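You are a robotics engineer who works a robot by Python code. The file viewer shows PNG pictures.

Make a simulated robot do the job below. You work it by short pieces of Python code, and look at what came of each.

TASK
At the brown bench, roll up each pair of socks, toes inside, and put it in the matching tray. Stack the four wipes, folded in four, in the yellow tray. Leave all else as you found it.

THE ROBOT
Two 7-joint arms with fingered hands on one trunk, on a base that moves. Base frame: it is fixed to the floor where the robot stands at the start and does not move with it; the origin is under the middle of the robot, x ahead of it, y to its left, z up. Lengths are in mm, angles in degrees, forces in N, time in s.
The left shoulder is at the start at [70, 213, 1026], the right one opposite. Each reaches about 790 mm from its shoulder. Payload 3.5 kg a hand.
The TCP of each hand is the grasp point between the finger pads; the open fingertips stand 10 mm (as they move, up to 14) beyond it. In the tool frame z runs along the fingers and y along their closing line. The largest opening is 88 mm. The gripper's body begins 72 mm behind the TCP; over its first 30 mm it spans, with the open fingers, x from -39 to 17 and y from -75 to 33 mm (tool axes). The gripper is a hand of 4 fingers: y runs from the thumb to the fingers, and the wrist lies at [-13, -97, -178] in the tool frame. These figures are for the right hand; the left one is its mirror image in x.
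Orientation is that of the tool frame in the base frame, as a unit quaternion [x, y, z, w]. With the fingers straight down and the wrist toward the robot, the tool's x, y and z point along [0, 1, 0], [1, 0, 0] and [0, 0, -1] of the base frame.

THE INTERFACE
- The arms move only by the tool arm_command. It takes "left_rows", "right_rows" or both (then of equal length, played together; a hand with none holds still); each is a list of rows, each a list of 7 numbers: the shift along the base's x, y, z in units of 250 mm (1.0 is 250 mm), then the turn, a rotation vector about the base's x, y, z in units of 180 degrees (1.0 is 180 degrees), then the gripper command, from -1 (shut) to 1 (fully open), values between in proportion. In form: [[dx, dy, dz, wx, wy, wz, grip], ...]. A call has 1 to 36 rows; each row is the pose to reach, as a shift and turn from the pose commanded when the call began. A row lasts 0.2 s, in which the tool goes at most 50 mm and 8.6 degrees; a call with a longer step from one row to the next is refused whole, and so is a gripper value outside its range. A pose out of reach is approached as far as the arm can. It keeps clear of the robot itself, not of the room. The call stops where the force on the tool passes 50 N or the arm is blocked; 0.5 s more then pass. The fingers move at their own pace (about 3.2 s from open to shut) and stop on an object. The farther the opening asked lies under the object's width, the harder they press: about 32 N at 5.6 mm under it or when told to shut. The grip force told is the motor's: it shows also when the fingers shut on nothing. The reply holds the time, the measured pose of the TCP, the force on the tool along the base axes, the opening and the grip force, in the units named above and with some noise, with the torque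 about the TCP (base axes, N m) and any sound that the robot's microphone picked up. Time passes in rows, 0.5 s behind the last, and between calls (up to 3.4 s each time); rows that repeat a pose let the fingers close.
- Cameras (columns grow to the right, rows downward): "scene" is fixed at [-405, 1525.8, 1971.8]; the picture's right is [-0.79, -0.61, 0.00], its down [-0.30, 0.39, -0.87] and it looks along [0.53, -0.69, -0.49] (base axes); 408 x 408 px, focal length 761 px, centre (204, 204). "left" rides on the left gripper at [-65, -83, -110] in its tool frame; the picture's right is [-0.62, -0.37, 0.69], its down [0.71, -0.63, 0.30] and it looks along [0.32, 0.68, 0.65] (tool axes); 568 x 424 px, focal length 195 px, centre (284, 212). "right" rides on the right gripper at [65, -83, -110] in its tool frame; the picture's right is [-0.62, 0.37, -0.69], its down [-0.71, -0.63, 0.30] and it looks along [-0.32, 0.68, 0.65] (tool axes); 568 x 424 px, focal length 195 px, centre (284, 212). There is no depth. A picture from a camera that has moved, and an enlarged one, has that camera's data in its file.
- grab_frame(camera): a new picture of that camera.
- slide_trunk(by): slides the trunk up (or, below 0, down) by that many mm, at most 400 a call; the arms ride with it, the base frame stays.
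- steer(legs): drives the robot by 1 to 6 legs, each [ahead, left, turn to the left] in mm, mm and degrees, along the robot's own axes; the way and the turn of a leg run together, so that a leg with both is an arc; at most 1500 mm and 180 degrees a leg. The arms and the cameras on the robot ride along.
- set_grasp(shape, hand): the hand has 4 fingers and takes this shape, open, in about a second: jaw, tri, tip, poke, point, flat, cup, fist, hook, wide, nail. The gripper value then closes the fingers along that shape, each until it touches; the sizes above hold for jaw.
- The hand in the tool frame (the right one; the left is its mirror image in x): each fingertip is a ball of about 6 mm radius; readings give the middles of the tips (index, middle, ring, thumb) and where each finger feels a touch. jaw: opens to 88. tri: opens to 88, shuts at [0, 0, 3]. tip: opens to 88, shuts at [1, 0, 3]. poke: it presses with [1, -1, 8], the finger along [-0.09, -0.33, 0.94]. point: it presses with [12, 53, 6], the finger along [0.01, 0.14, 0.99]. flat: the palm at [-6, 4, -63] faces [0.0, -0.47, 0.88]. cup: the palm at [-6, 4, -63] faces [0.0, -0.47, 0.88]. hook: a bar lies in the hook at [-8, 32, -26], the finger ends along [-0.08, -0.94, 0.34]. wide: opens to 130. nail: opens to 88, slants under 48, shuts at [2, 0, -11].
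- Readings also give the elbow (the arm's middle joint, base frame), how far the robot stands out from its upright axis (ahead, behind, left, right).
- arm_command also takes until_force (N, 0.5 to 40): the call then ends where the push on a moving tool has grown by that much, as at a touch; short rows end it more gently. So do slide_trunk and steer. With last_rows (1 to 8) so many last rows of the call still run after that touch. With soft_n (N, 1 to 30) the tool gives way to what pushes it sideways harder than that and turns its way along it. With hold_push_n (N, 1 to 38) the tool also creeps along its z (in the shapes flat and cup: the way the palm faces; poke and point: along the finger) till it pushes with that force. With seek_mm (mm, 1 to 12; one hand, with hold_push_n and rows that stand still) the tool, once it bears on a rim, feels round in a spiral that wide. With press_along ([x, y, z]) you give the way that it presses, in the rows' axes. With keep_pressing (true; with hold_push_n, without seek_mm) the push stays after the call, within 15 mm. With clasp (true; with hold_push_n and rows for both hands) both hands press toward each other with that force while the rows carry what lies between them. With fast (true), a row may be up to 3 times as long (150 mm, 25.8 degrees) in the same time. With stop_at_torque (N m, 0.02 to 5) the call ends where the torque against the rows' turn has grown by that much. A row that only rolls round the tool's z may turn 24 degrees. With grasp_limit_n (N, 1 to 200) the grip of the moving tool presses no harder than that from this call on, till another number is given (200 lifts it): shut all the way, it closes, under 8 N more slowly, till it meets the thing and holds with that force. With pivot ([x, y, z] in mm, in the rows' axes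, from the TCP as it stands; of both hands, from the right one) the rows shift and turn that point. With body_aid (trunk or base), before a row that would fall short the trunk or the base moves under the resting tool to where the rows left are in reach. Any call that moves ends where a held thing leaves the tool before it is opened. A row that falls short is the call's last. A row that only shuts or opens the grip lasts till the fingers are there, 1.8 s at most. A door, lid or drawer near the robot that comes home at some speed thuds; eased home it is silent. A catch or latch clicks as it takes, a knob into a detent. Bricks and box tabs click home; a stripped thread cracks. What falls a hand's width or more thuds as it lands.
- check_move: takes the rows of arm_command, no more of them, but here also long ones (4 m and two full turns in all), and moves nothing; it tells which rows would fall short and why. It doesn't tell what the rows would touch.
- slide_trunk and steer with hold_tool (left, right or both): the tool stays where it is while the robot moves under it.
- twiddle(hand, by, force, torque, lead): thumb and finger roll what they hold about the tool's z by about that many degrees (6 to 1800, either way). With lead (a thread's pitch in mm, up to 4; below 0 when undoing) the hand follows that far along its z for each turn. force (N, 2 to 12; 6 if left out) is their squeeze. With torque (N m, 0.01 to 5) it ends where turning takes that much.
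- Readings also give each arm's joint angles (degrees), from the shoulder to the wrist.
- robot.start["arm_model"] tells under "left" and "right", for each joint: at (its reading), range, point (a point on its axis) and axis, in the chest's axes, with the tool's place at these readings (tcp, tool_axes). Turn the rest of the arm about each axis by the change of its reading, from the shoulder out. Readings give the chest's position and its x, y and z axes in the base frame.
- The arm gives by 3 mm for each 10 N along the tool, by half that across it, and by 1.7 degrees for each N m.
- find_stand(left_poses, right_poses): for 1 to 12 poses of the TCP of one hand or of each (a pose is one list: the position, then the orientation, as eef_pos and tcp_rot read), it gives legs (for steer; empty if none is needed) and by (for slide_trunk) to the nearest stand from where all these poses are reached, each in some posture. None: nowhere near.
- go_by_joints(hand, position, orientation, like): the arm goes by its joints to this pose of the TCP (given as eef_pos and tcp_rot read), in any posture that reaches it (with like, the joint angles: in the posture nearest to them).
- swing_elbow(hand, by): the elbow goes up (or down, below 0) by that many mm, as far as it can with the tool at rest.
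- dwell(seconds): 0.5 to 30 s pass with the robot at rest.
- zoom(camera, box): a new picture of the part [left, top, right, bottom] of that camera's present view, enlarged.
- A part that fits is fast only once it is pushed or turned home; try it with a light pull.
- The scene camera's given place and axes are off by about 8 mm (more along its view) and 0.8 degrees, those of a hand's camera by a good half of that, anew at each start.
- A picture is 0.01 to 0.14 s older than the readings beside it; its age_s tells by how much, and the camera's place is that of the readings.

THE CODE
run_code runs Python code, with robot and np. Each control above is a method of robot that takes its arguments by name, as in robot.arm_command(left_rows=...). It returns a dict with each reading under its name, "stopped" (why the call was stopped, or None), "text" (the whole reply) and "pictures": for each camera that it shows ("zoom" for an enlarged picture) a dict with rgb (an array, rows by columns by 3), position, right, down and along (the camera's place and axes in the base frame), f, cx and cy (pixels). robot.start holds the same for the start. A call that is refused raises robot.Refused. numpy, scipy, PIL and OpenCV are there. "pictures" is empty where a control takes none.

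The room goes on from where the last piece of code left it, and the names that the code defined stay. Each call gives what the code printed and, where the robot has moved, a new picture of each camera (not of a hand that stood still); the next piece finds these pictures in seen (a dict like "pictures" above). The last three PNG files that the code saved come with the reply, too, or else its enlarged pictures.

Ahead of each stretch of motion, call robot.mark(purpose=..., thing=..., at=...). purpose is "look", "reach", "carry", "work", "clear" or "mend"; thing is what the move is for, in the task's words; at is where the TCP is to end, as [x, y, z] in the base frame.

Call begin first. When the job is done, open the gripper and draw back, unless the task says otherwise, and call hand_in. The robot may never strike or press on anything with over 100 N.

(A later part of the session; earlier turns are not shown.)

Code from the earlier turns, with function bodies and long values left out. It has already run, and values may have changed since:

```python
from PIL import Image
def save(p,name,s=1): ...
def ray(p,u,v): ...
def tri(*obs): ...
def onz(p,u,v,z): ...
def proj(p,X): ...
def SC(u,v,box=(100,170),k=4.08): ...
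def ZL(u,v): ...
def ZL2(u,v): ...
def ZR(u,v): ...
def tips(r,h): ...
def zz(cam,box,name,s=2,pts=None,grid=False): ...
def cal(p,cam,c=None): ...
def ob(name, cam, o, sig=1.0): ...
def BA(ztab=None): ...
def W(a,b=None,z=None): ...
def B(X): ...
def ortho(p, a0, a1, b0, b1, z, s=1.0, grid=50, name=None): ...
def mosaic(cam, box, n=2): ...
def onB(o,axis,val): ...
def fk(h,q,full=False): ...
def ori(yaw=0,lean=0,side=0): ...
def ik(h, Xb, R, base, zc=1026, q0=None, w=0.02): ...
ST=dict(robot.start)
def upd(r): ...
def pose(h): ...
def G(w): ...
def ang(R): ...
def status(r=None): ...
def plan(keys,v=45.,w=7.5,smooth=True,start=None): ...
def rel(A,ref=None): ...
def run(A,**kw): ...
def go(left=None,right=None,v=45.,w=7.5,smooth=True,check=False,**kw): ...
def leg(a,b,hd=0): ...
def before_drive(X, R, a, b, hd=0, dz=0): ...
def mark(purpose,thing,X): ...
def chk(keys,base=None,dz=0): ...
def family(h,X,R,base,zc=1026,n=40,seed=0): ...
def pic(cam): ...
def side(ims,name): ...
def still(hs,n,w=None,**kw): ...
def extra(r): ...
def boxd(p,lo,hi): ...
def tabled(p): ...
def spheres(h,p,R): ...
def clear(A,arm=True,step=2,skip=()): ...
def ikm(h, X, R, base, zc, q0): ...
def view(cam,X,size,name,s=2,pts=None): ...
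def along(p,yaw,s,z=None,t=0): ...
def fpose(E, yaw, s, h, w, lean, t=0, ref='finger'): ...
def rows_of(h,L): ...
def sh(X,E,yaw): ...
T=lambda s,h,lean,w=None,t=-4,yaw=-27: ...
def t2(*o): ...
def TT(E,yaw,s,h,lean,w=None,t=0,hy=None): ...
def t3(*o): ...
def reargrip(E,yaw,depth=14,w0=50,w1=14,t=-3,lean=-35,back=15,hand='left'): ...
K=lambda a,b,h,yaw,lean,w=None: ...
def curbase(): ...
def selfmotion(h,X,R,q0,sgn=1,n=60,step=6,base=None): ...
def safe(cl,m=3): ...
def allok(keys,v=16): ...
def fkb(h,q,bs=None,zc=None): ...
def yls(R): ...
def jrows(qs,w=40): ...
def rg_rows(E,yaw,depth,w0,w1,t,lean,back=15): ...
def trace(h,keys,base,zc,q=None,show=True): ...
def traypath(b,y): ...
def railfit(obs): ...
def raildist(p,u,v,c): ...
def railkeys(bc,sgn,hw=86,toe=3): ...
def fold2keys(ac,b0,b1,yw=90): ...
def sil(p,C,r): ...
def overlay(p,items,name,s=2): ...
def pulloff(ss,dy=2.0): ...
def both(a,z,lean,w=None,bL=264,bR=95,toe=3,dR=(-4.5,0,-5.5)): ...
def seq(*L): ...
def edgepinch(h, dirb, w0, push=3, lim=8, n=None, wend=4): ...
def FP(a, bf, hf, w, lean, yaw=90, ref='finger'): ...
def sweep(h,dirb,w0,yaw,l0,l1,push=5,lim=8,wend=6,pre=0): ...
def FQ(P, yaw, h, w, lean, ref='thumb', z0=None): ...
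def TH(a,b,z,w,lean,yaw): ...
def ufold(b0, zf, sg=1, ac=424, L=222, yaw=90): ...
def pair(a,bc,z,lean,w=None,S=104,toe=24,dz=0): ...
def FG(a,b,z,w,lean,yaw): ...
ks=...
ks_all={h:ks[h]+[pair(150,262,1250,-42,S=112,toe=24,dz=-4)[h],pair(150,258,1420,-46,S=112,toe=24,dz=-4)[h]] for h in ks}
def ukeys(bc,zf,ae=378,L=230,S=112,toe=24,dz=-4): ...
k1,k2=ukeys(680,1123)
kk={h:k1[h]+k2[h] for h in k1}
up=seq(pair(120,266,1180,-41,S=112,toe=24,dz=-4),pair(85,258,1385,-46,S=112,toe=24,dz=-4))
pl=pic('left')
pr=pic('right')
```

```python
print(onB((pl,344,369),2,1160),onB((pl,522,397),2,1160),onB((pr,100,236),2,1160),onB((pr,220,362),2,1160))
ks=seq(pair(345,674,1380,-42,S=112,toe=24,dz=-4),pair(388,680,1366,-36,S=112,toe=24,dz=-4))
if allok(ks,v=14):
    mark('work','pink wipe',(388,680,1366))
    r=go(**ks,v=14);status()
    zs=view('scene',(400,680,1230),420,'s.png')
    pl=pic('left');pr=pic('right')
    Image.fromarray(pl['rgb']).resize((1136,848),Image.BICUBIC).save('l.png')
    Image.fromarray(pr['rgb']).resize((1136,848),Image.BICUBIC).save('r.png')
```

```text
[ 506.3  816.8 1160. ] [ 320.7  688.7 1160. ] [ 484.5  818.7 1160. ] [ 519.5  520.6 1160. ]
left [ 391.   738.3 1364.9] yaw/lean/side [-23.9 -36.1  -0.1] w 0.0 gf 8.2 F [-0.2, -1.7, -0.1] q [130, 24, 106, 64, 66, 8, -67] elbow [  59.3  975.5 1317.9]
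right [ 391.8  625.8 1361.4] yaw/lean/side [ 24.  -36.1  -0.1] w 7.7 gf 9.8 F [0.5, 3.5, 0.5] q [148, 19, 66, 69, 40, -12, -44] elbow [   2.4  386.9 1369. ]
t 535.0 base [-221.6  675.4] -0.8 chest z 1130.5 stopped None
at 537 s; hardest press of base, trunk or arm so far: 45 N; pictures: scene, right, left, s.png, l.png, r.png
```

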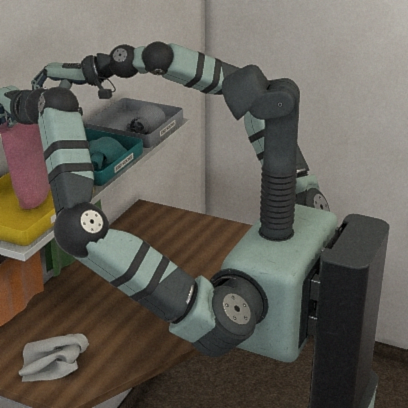

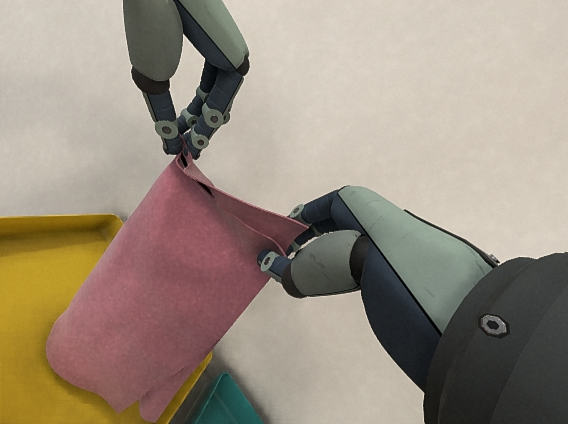

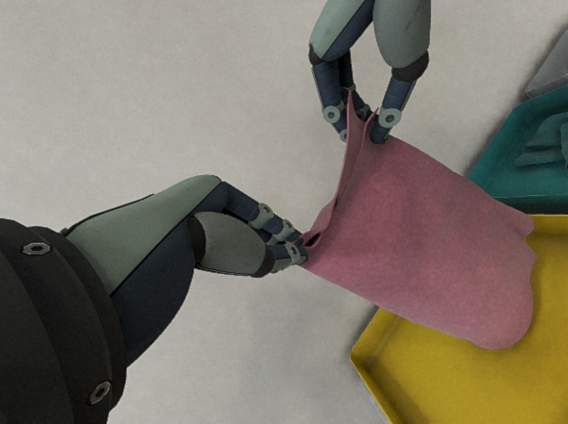

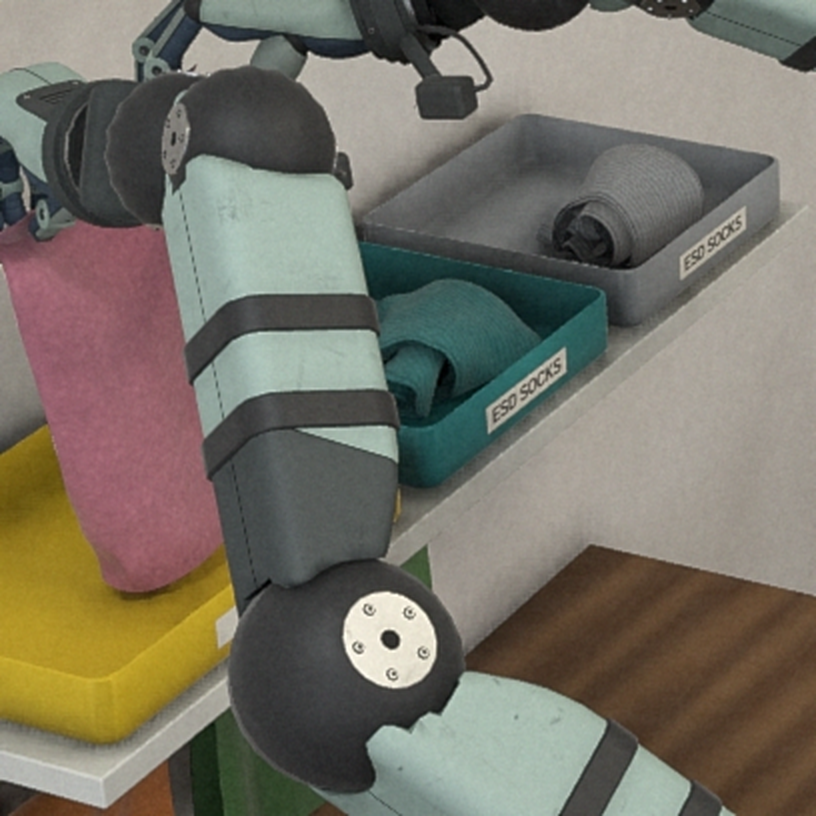

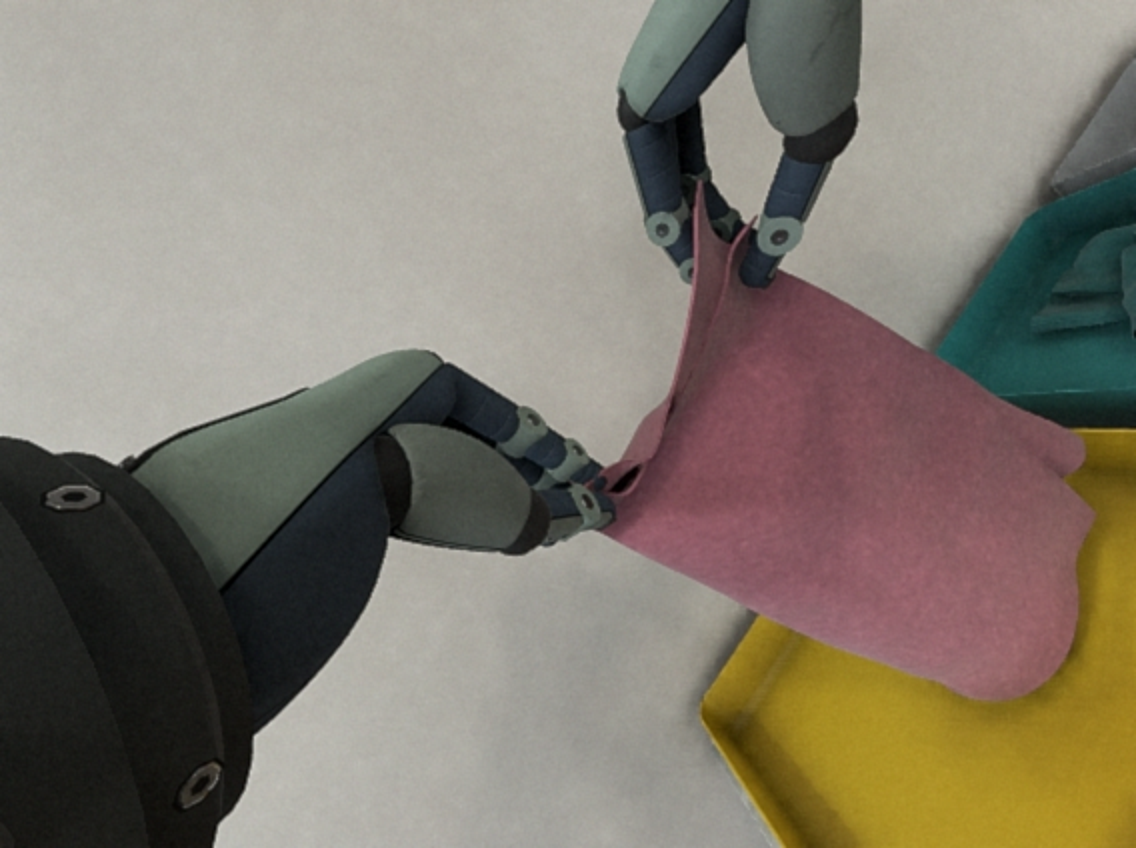

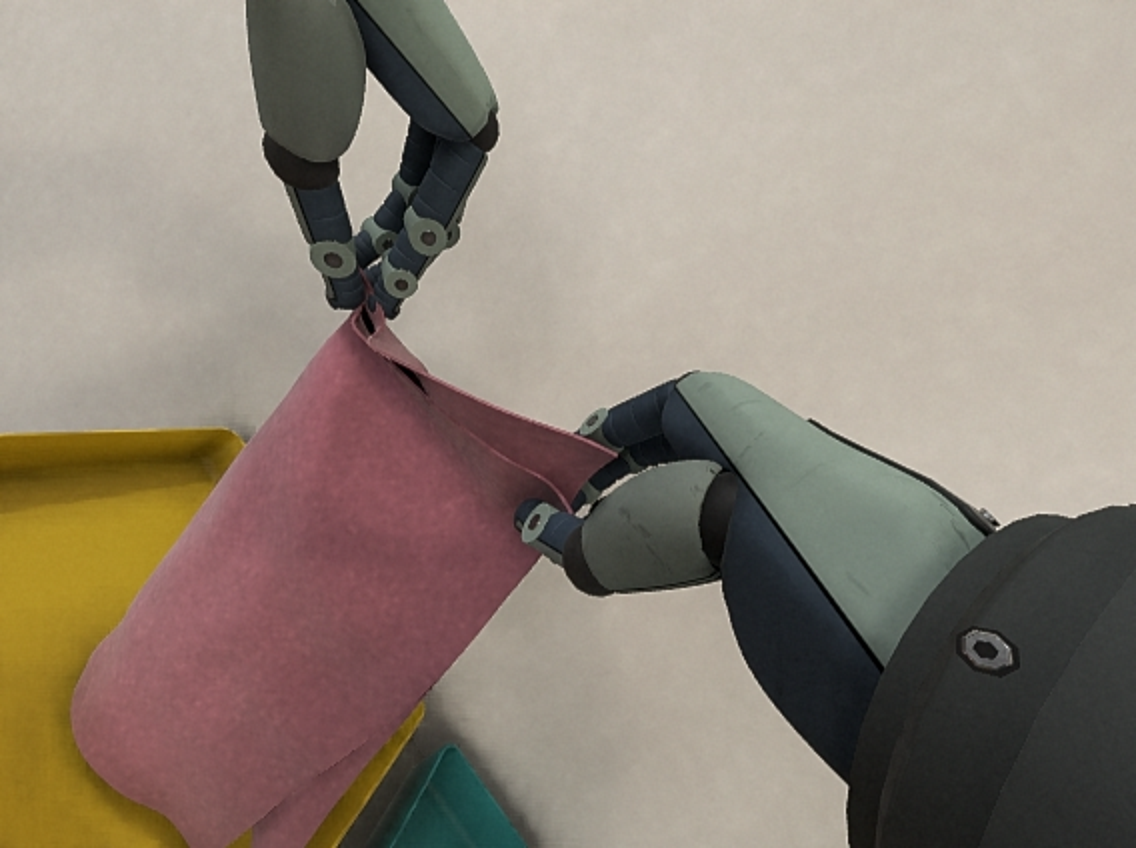

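```python
pr=cal(seen['right'],'right') if False else pr
print('tray BL',t3((pl,701,710),(pr,230,430)),onB((pl,350.5,355),2,1160),onB((pr,115,215),2,1160))
print('tray BR',onB((pr,212,353),2,1160),'right rim',onB((pl,560,215),2,1160),onB((pr,165,423),2,1160))
print('lower layer corner',t3((pl,1095,516),(pr,244*1,2*413)), 'upper layer corner',t3((pl,1083,440),(pr,308,846)))
for z in (1125,1140): print(z,onB((pl,500,350),2,z),onB((pr,38,365),2,z),onB((zs,65,296),2,z))
ortho(pl,300,540,520,840,1122,s=2.5,name='o1.png');ortho(pr,300,540,520,840,1122,s=2.5,name='o2.png')
```

```text
tray BL (array([ 505.7,  812.1, 1167. ]), [0.9, 0.9]) [ 511.8  814.1 1160. ] [ 514.4  817.8 1160. ]
tray BR [ 517.3  558.1 1160. ] right rim [ 394.9  547.3 1160. ] [ 423.5  556.1 1160. ]
lower layer corner (array([ 395.5,  595.3, 1157.1]), [6.1, 6.1]) upper layer corner (array([ 391.4,  574.3, 1189.6]), [4.3, 4.3])
1125 [ 402.2  693.  1125. ] [ 391.4  676.  1125. ] [ 409.5  688.3 1125. ]
1140 [ 393.9  695.2 1140. ] [ 384.   673.8 1140. ] [ 392.2  709.1 1140. ]
at 537 s; hardest press of base, trunk or arm so far: 45 N; pictures: o1.png, o2.png
```

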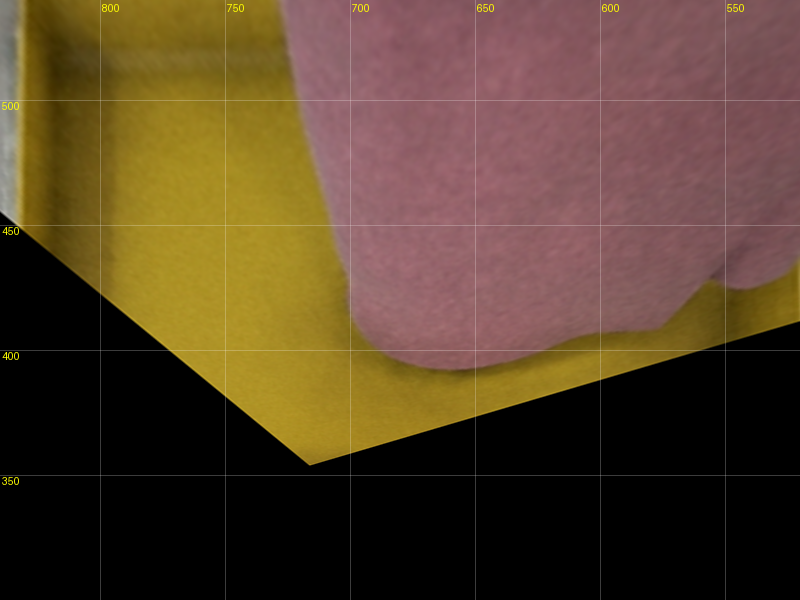

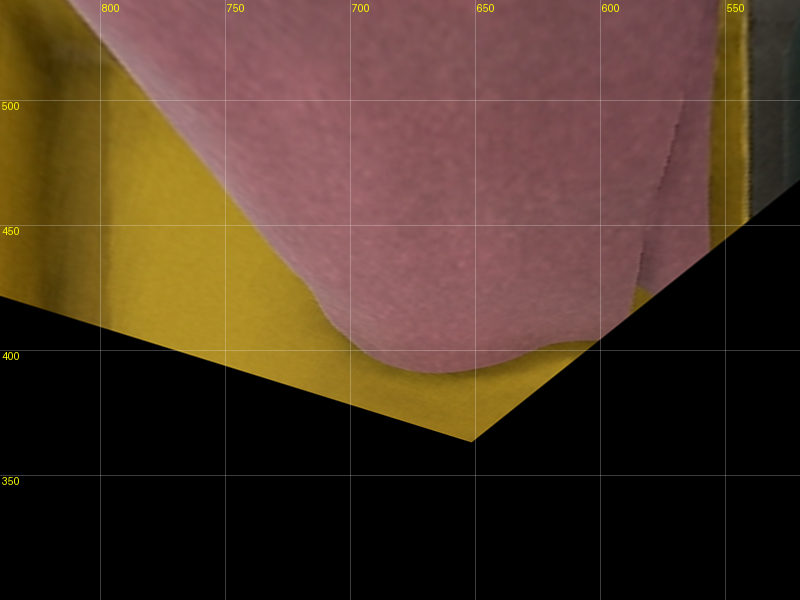

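```python
def pair2(a,bc,z,lean,w=None,S=112,toe=24,d=(0,-4)):
    return {'left':((a,bc+S/2,z),ori(-toe,lean),w),'right':((a+d[0],bc-S/2,z+d[1]),ori(toe,lean),w)}
ks=seq(pair2(368,688,1366,-36,S=111,d=(0,-18)),pair2(358,690,1356,-36,S=110,d=(0,-24)),pair2(372,690,1349,-36,S=110,d=(0,-24)),pair2(395,690,1343,-35,S=110,d=(0,-24)))
if allok(ks,v=10):
    mark('work','pink wipe',(395,690,1343))
    r=go(**ks,v=10);status()
    zs=view('scene',(400,680,1200),330,'s.png')
    pl=pic('left');pr=pic('right')
    zl=view('left',(390,670,1140),300,'l.png');zr=view('right',(390,670,1140),300,'r.png')
```

```text
left [ 394.4  745.  1342.5] yaw/lean/side [-24.1 -34.9  -0. ] w 0.0 gf 8.4 F [-0.4, -1.2, 0.0] q [127, 26, 107, 67, 66, 9, -67] elbow [  66.1  986.3 1306.1]
right [ 394.   635.  1319.3] yaw/lean/side [ 24.  -35.1  -0. ] w 7.7 gf 10.0 F [0.4, 2.5, 0.9] q [145, 21, 67, 77, 40, -5, -42] elbow [  12.4  376.2 1357.1]
t 540.6 base [-221.6  675.4] -0.8 chest z 1130.2 stopped None
at 541 s; hardest press of base, trunk or arm so far: 45 N; pictures: scene, right, left, s.png, l.png, r.png
```

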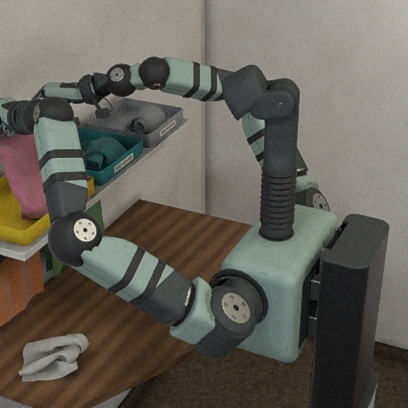

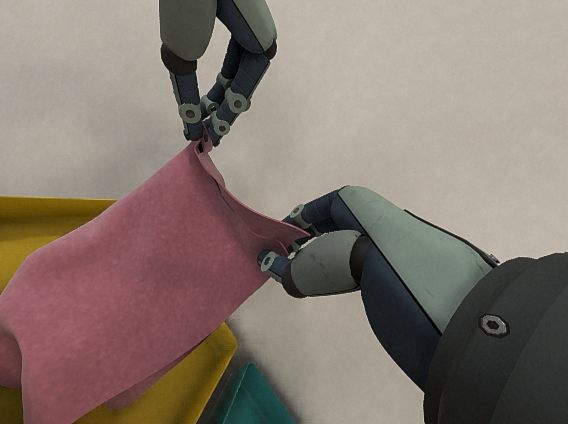

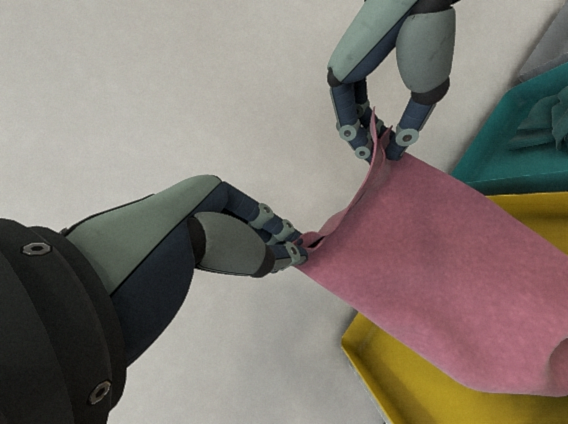

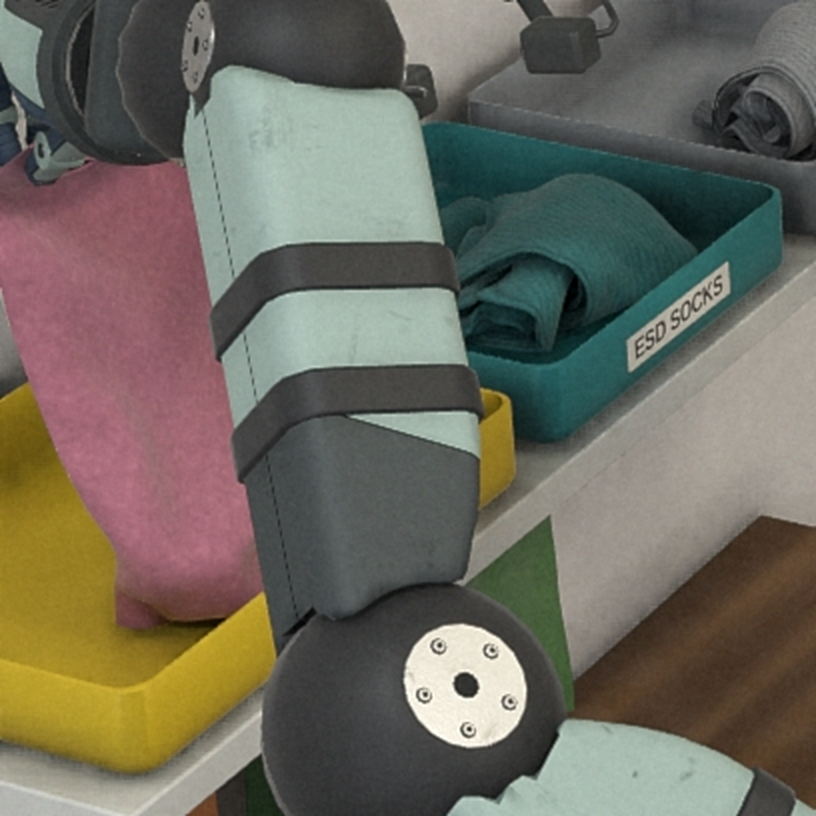

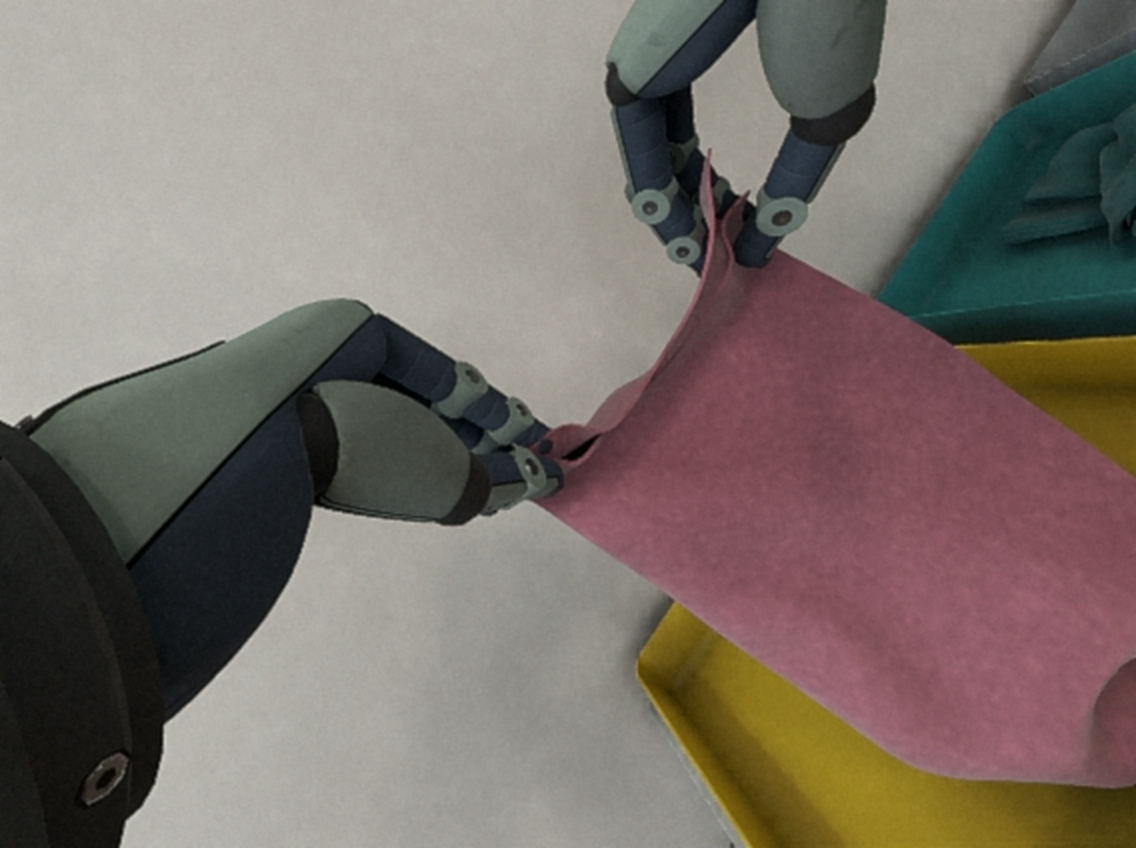

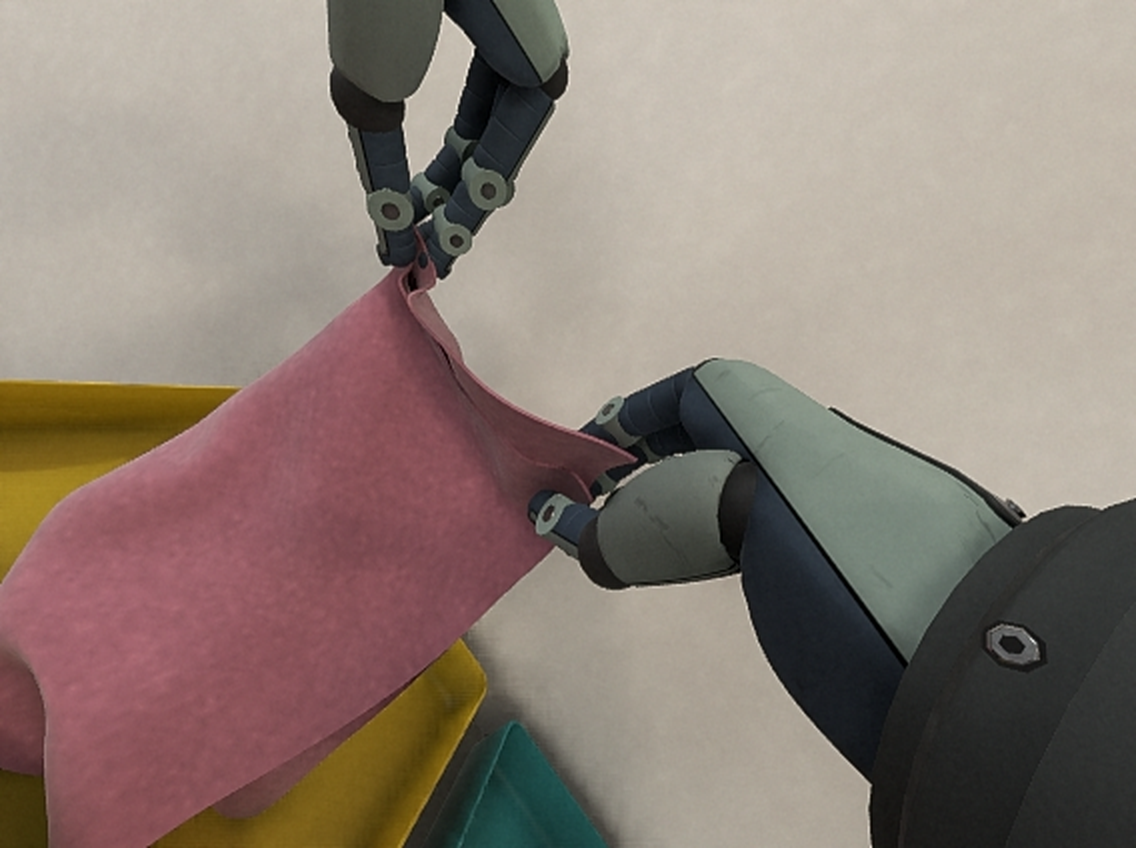

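```python
ks=seq(pair2(415,690,1343,-33,S=110,d=(0,-24)),pair2(440,690,1338,-30,S=110,d=(0,-24)))
if allok(ks,v=10):
    mark('work','pink wipe',(440,690,1338))
    r=go(**ks,v=10);status()
    zs=view('scene',(400,680,1180),300,'s.png')
    pl=pic('left');pr=pic('right')
    Image.fromarray(pl['rgb']).resize((1136,848),Image.BICUBIC).save('l.png')
    Image.fromarray(pr['rgb']).resize((1136,848),Image.BICUBIC).save('r.png')
```

```text
left [ 440.7  745.1 1337.9] yaw/lean/side [-23.6 -30.3  -0.4] w 0.0 gf 8.0 F [-0.2, -1.4, -0.3] q [130, 14, 99, 40, 64, -2, -79] elbow [  71.1  925.5 1321.9]
right [ 440.7  635.4 1313.2] yaw/lean/side [ 23.9 -29.7   0.2] w 7.7 gf 10.2 F [0.4, 2.8, 0.8] q [140, 10, 63, 55, 39, -19, -48] elbow [  39.9  428.4 1348.1]
t 543.2 base [-221.6  675.4] -0.8 chest z 1130.2 stopped None
at 543 s; hardest press of base, trunk or arm so far: 45 N; pictures: scene, right, left, s.png, l.png, r.png
```

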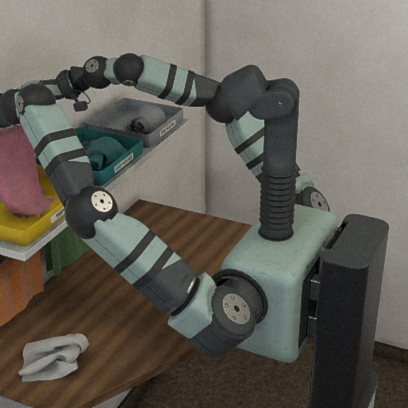

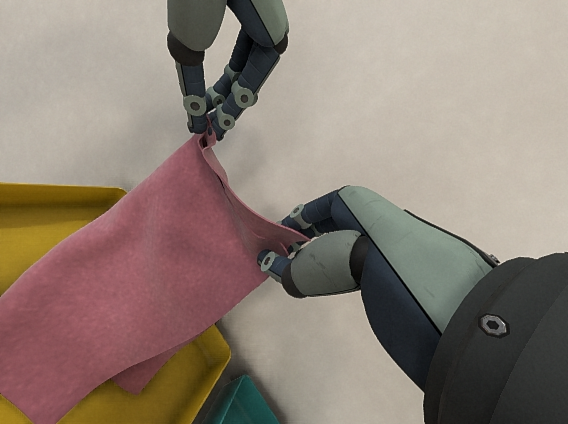

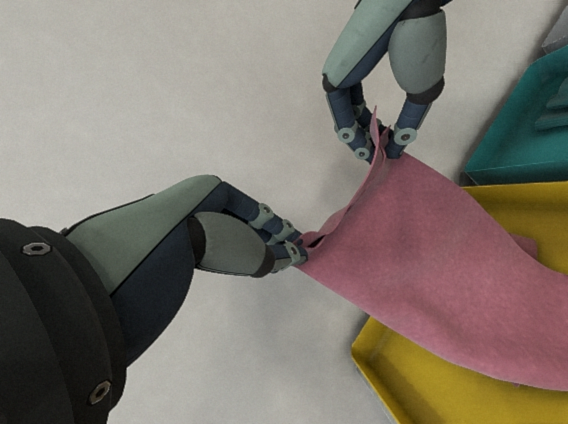

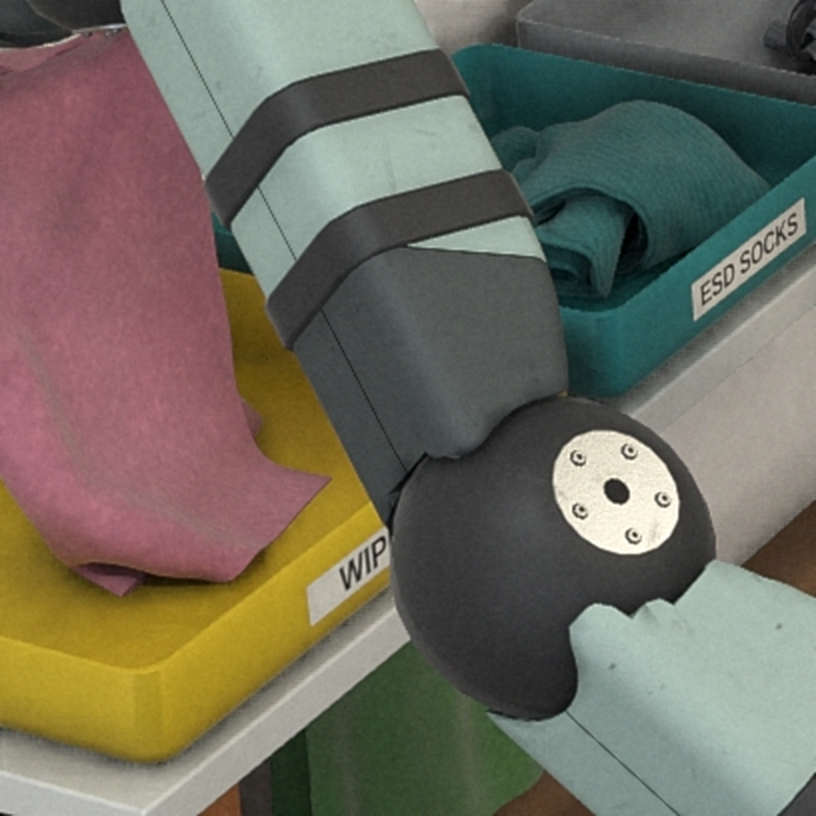

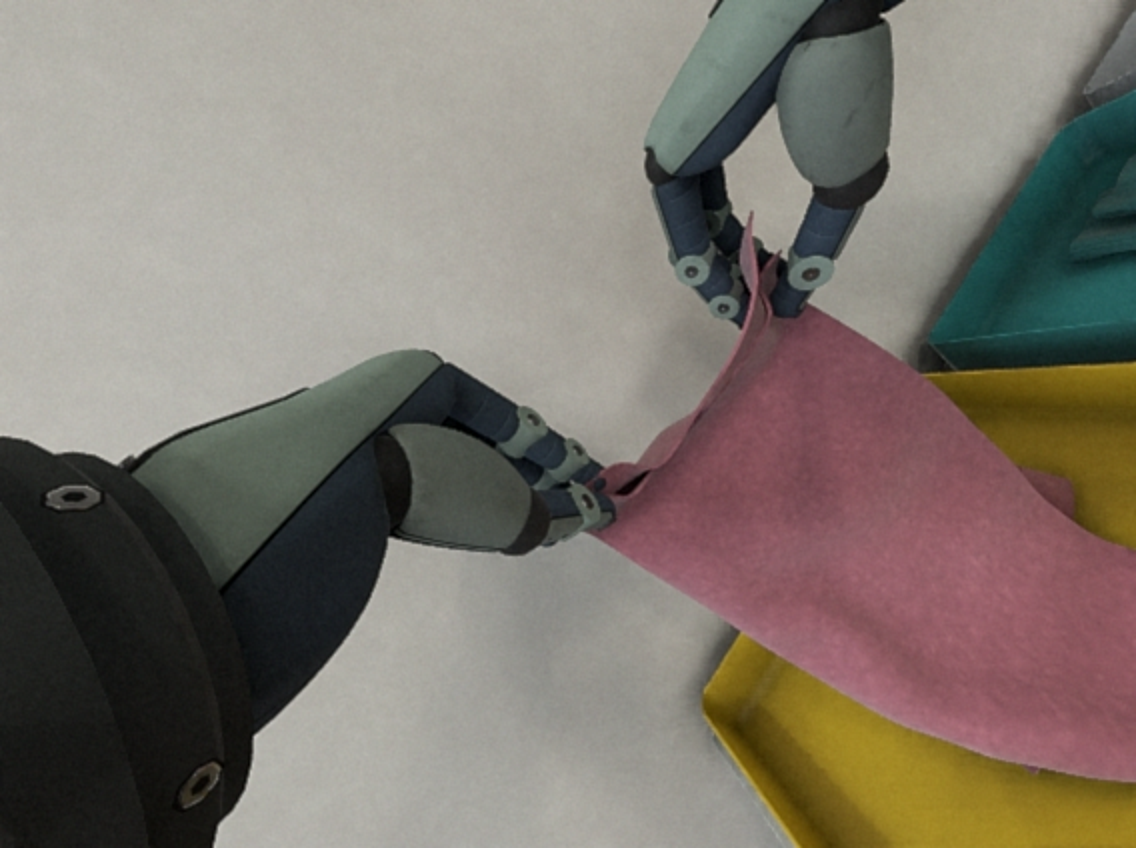

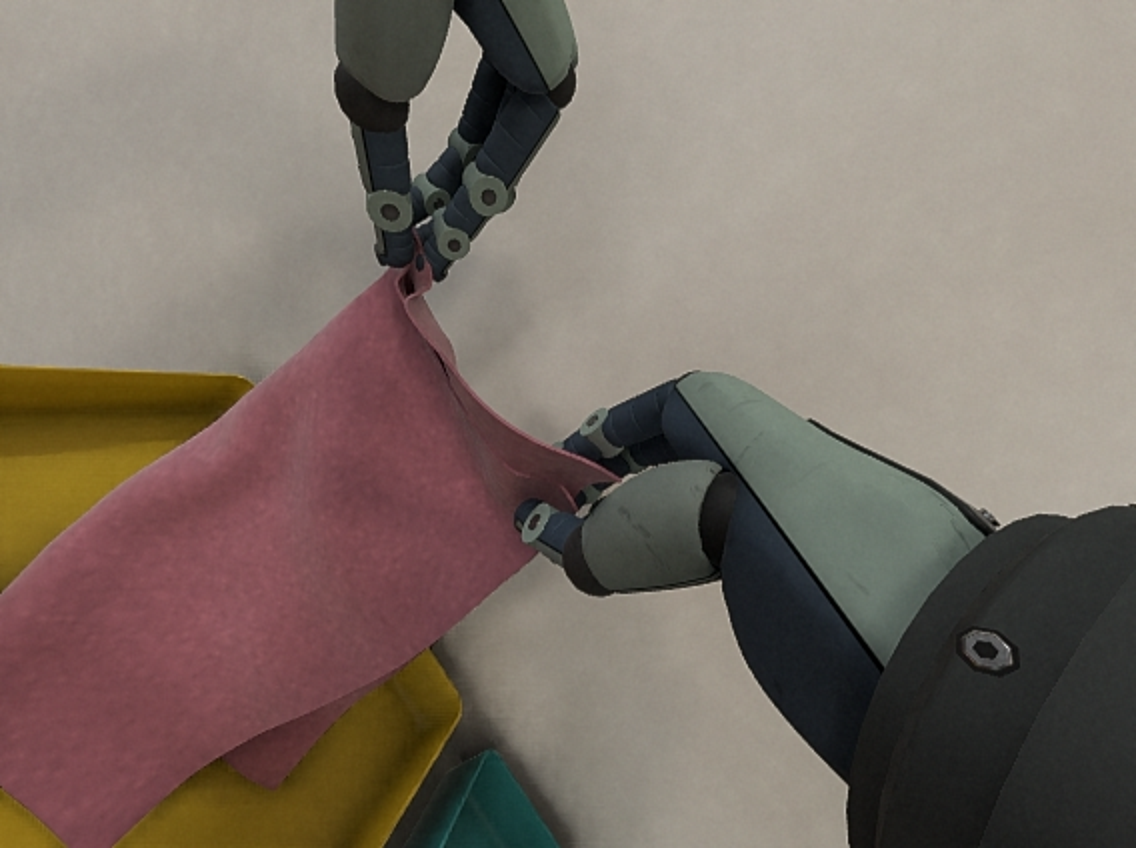

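```python
print('rear corner',t3((pl,1072,478),(pr,275,789),(zs,262,415)),t3((pl,1072,478),(pr,275,789)))
print('front corner',onB((zs,165,239),2,1124),'mid',onB((zs,115,291),2,1124),'ridge tip',onB((zs,61,298),2,1124),t3((pl,1033,771),(zs,122,596)))
zl=view('left',(410,640,1130),130,'l.png');zr=view('right',(410,640,1130),150,'r.png');zs=view('scene',(400,690,1140),170,'s.png')
```

```text
rear corner (array([ 432.6,  600.5, 1133.3]), [4.9, 1.9, 3.1]) (array([ 424.3,  604.4, 1147.5]), [2.3, 2.3])
front corner [ 391.6  620.7 1124. ] mid [ 379.4  701.9 1124. ] ridge tip [ 409.4  726.9 1124. ] (array([ 401.2,  732. , 1128.1]), [2.9, 2.9])
at 543 s; hardest press of base, trunk or arm so far: 45 N; pictures: l.png, r.png, s.png
```

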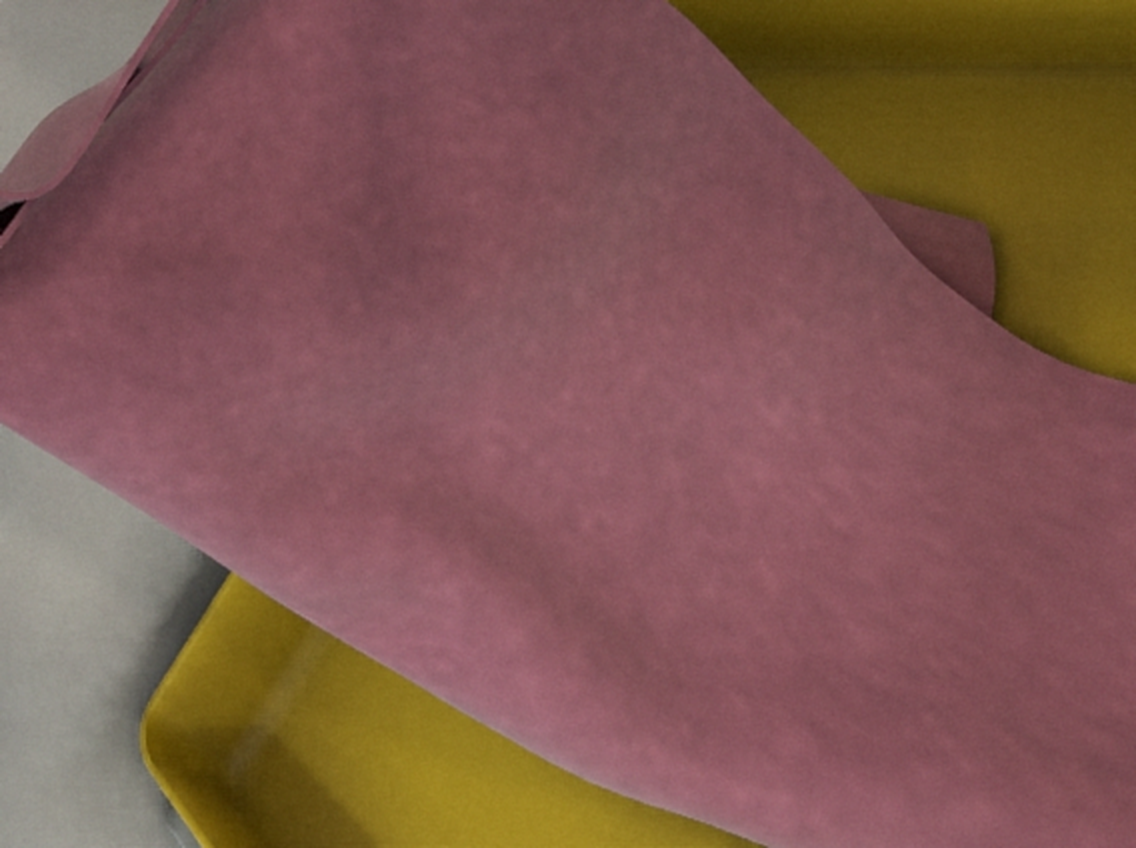

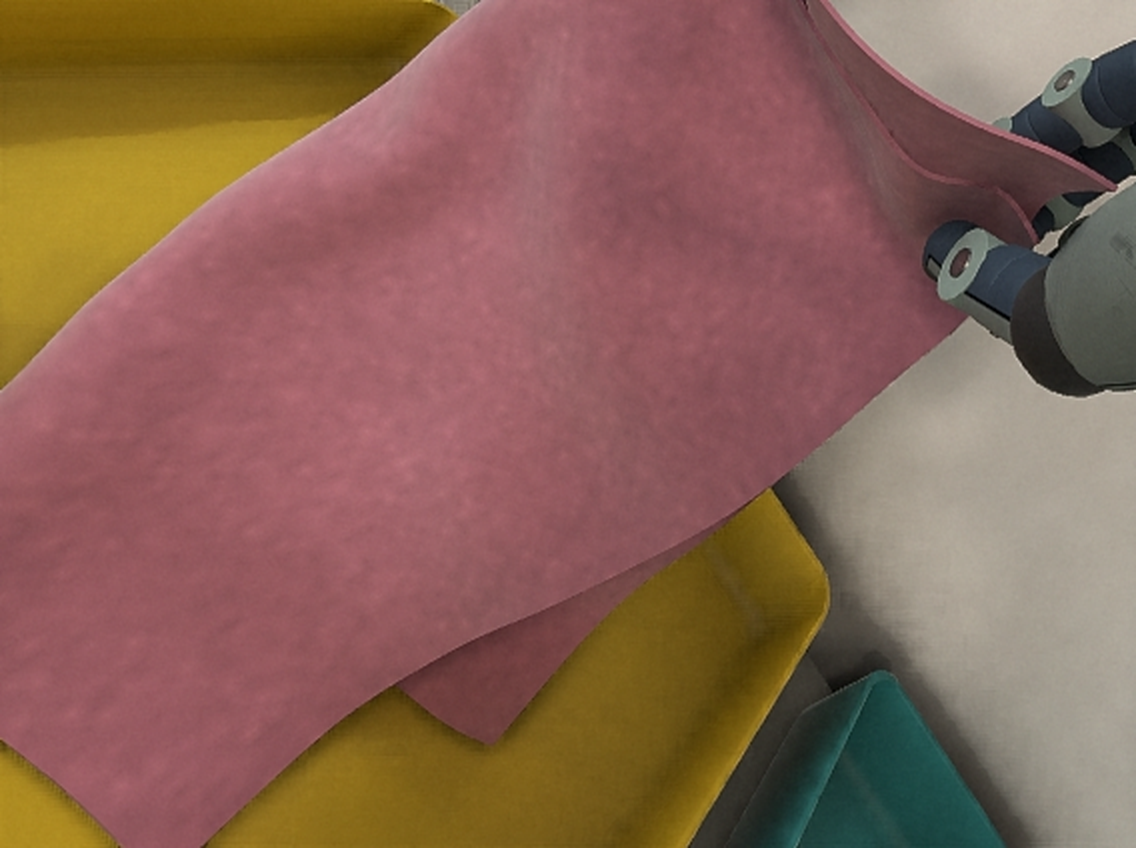

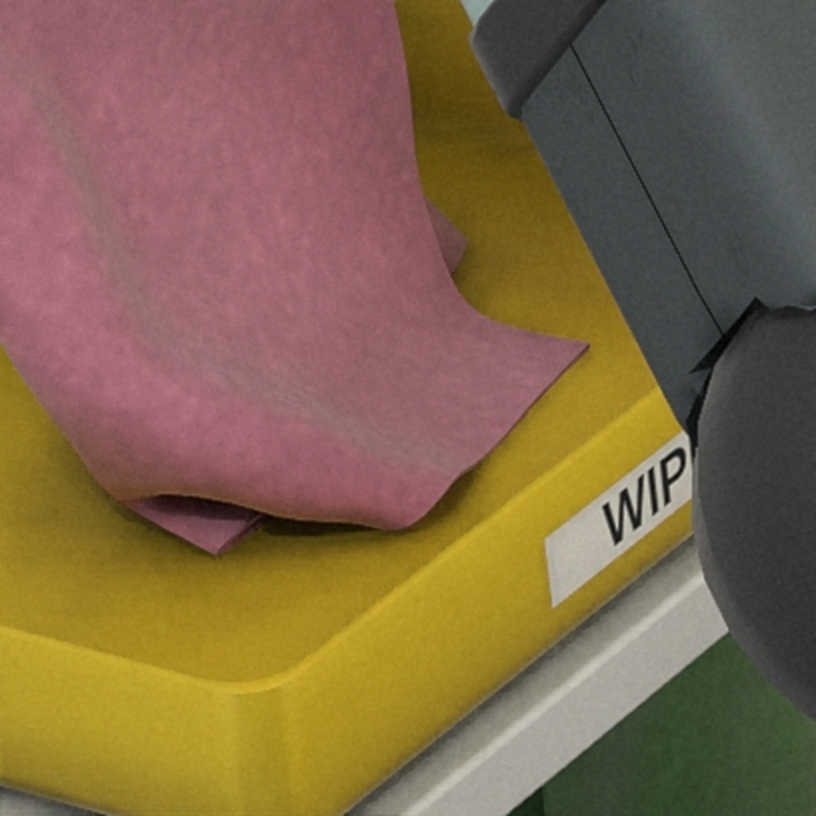

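```python
ks=seq(pair2(456,690,1318,-33,S=110,d=(0,-24)),pair2(469,690,1292,-35,S=110,d=(0,-23)),pair2(478,690,1262,-36,S=110,d=(2,-22)),pair2(482,690,1240,-36,S=110,d=(4,-22)))
if allok(ks,v=12):
    mark('work','pink wipe',(482,690,1240))
    r=go(**ks,v=12);status()
    zs=view('scene',(410,690,1160),240,'s.png')
    pl=pic('left');pr=pic('right')
    Image.fromarray(pl['rgb']).resize((1136,848),Image.BICUBIC).save('l.png')
    Image.fromarray(pr['rgb']).resize((1136,848),Image.BICUBIC).save('r.png')
```

```text
left [ 482.1  745.4 1241.2] yaw/lean/side [-24.2 -35.8   0.4] w 0.0 gf 7.9 F [-0.3, -1.2, -0.4] q [113, 26, 102, 65, 49, 12, -76] elbow [ 103.   985.9 1245.1]
right [ 485.3  635.3 1218.4] yaw/lean/side [ 24.3 -36.1  -0.4] w 7.7 gf 10.2 F [0.7, 2.6, 1.1] q [130, 17, 61, 68, 25, 1, -48] elbow [  73.1  393.9 1304.9]
t 546.2 base [-221.6  675.4] -0.8 chest z 1131.3 stopped None
at 546 s; hardest press of base, trunk or arm so far: 45 N; pictures: scene, right, left, s.png, l.png, r.png
```

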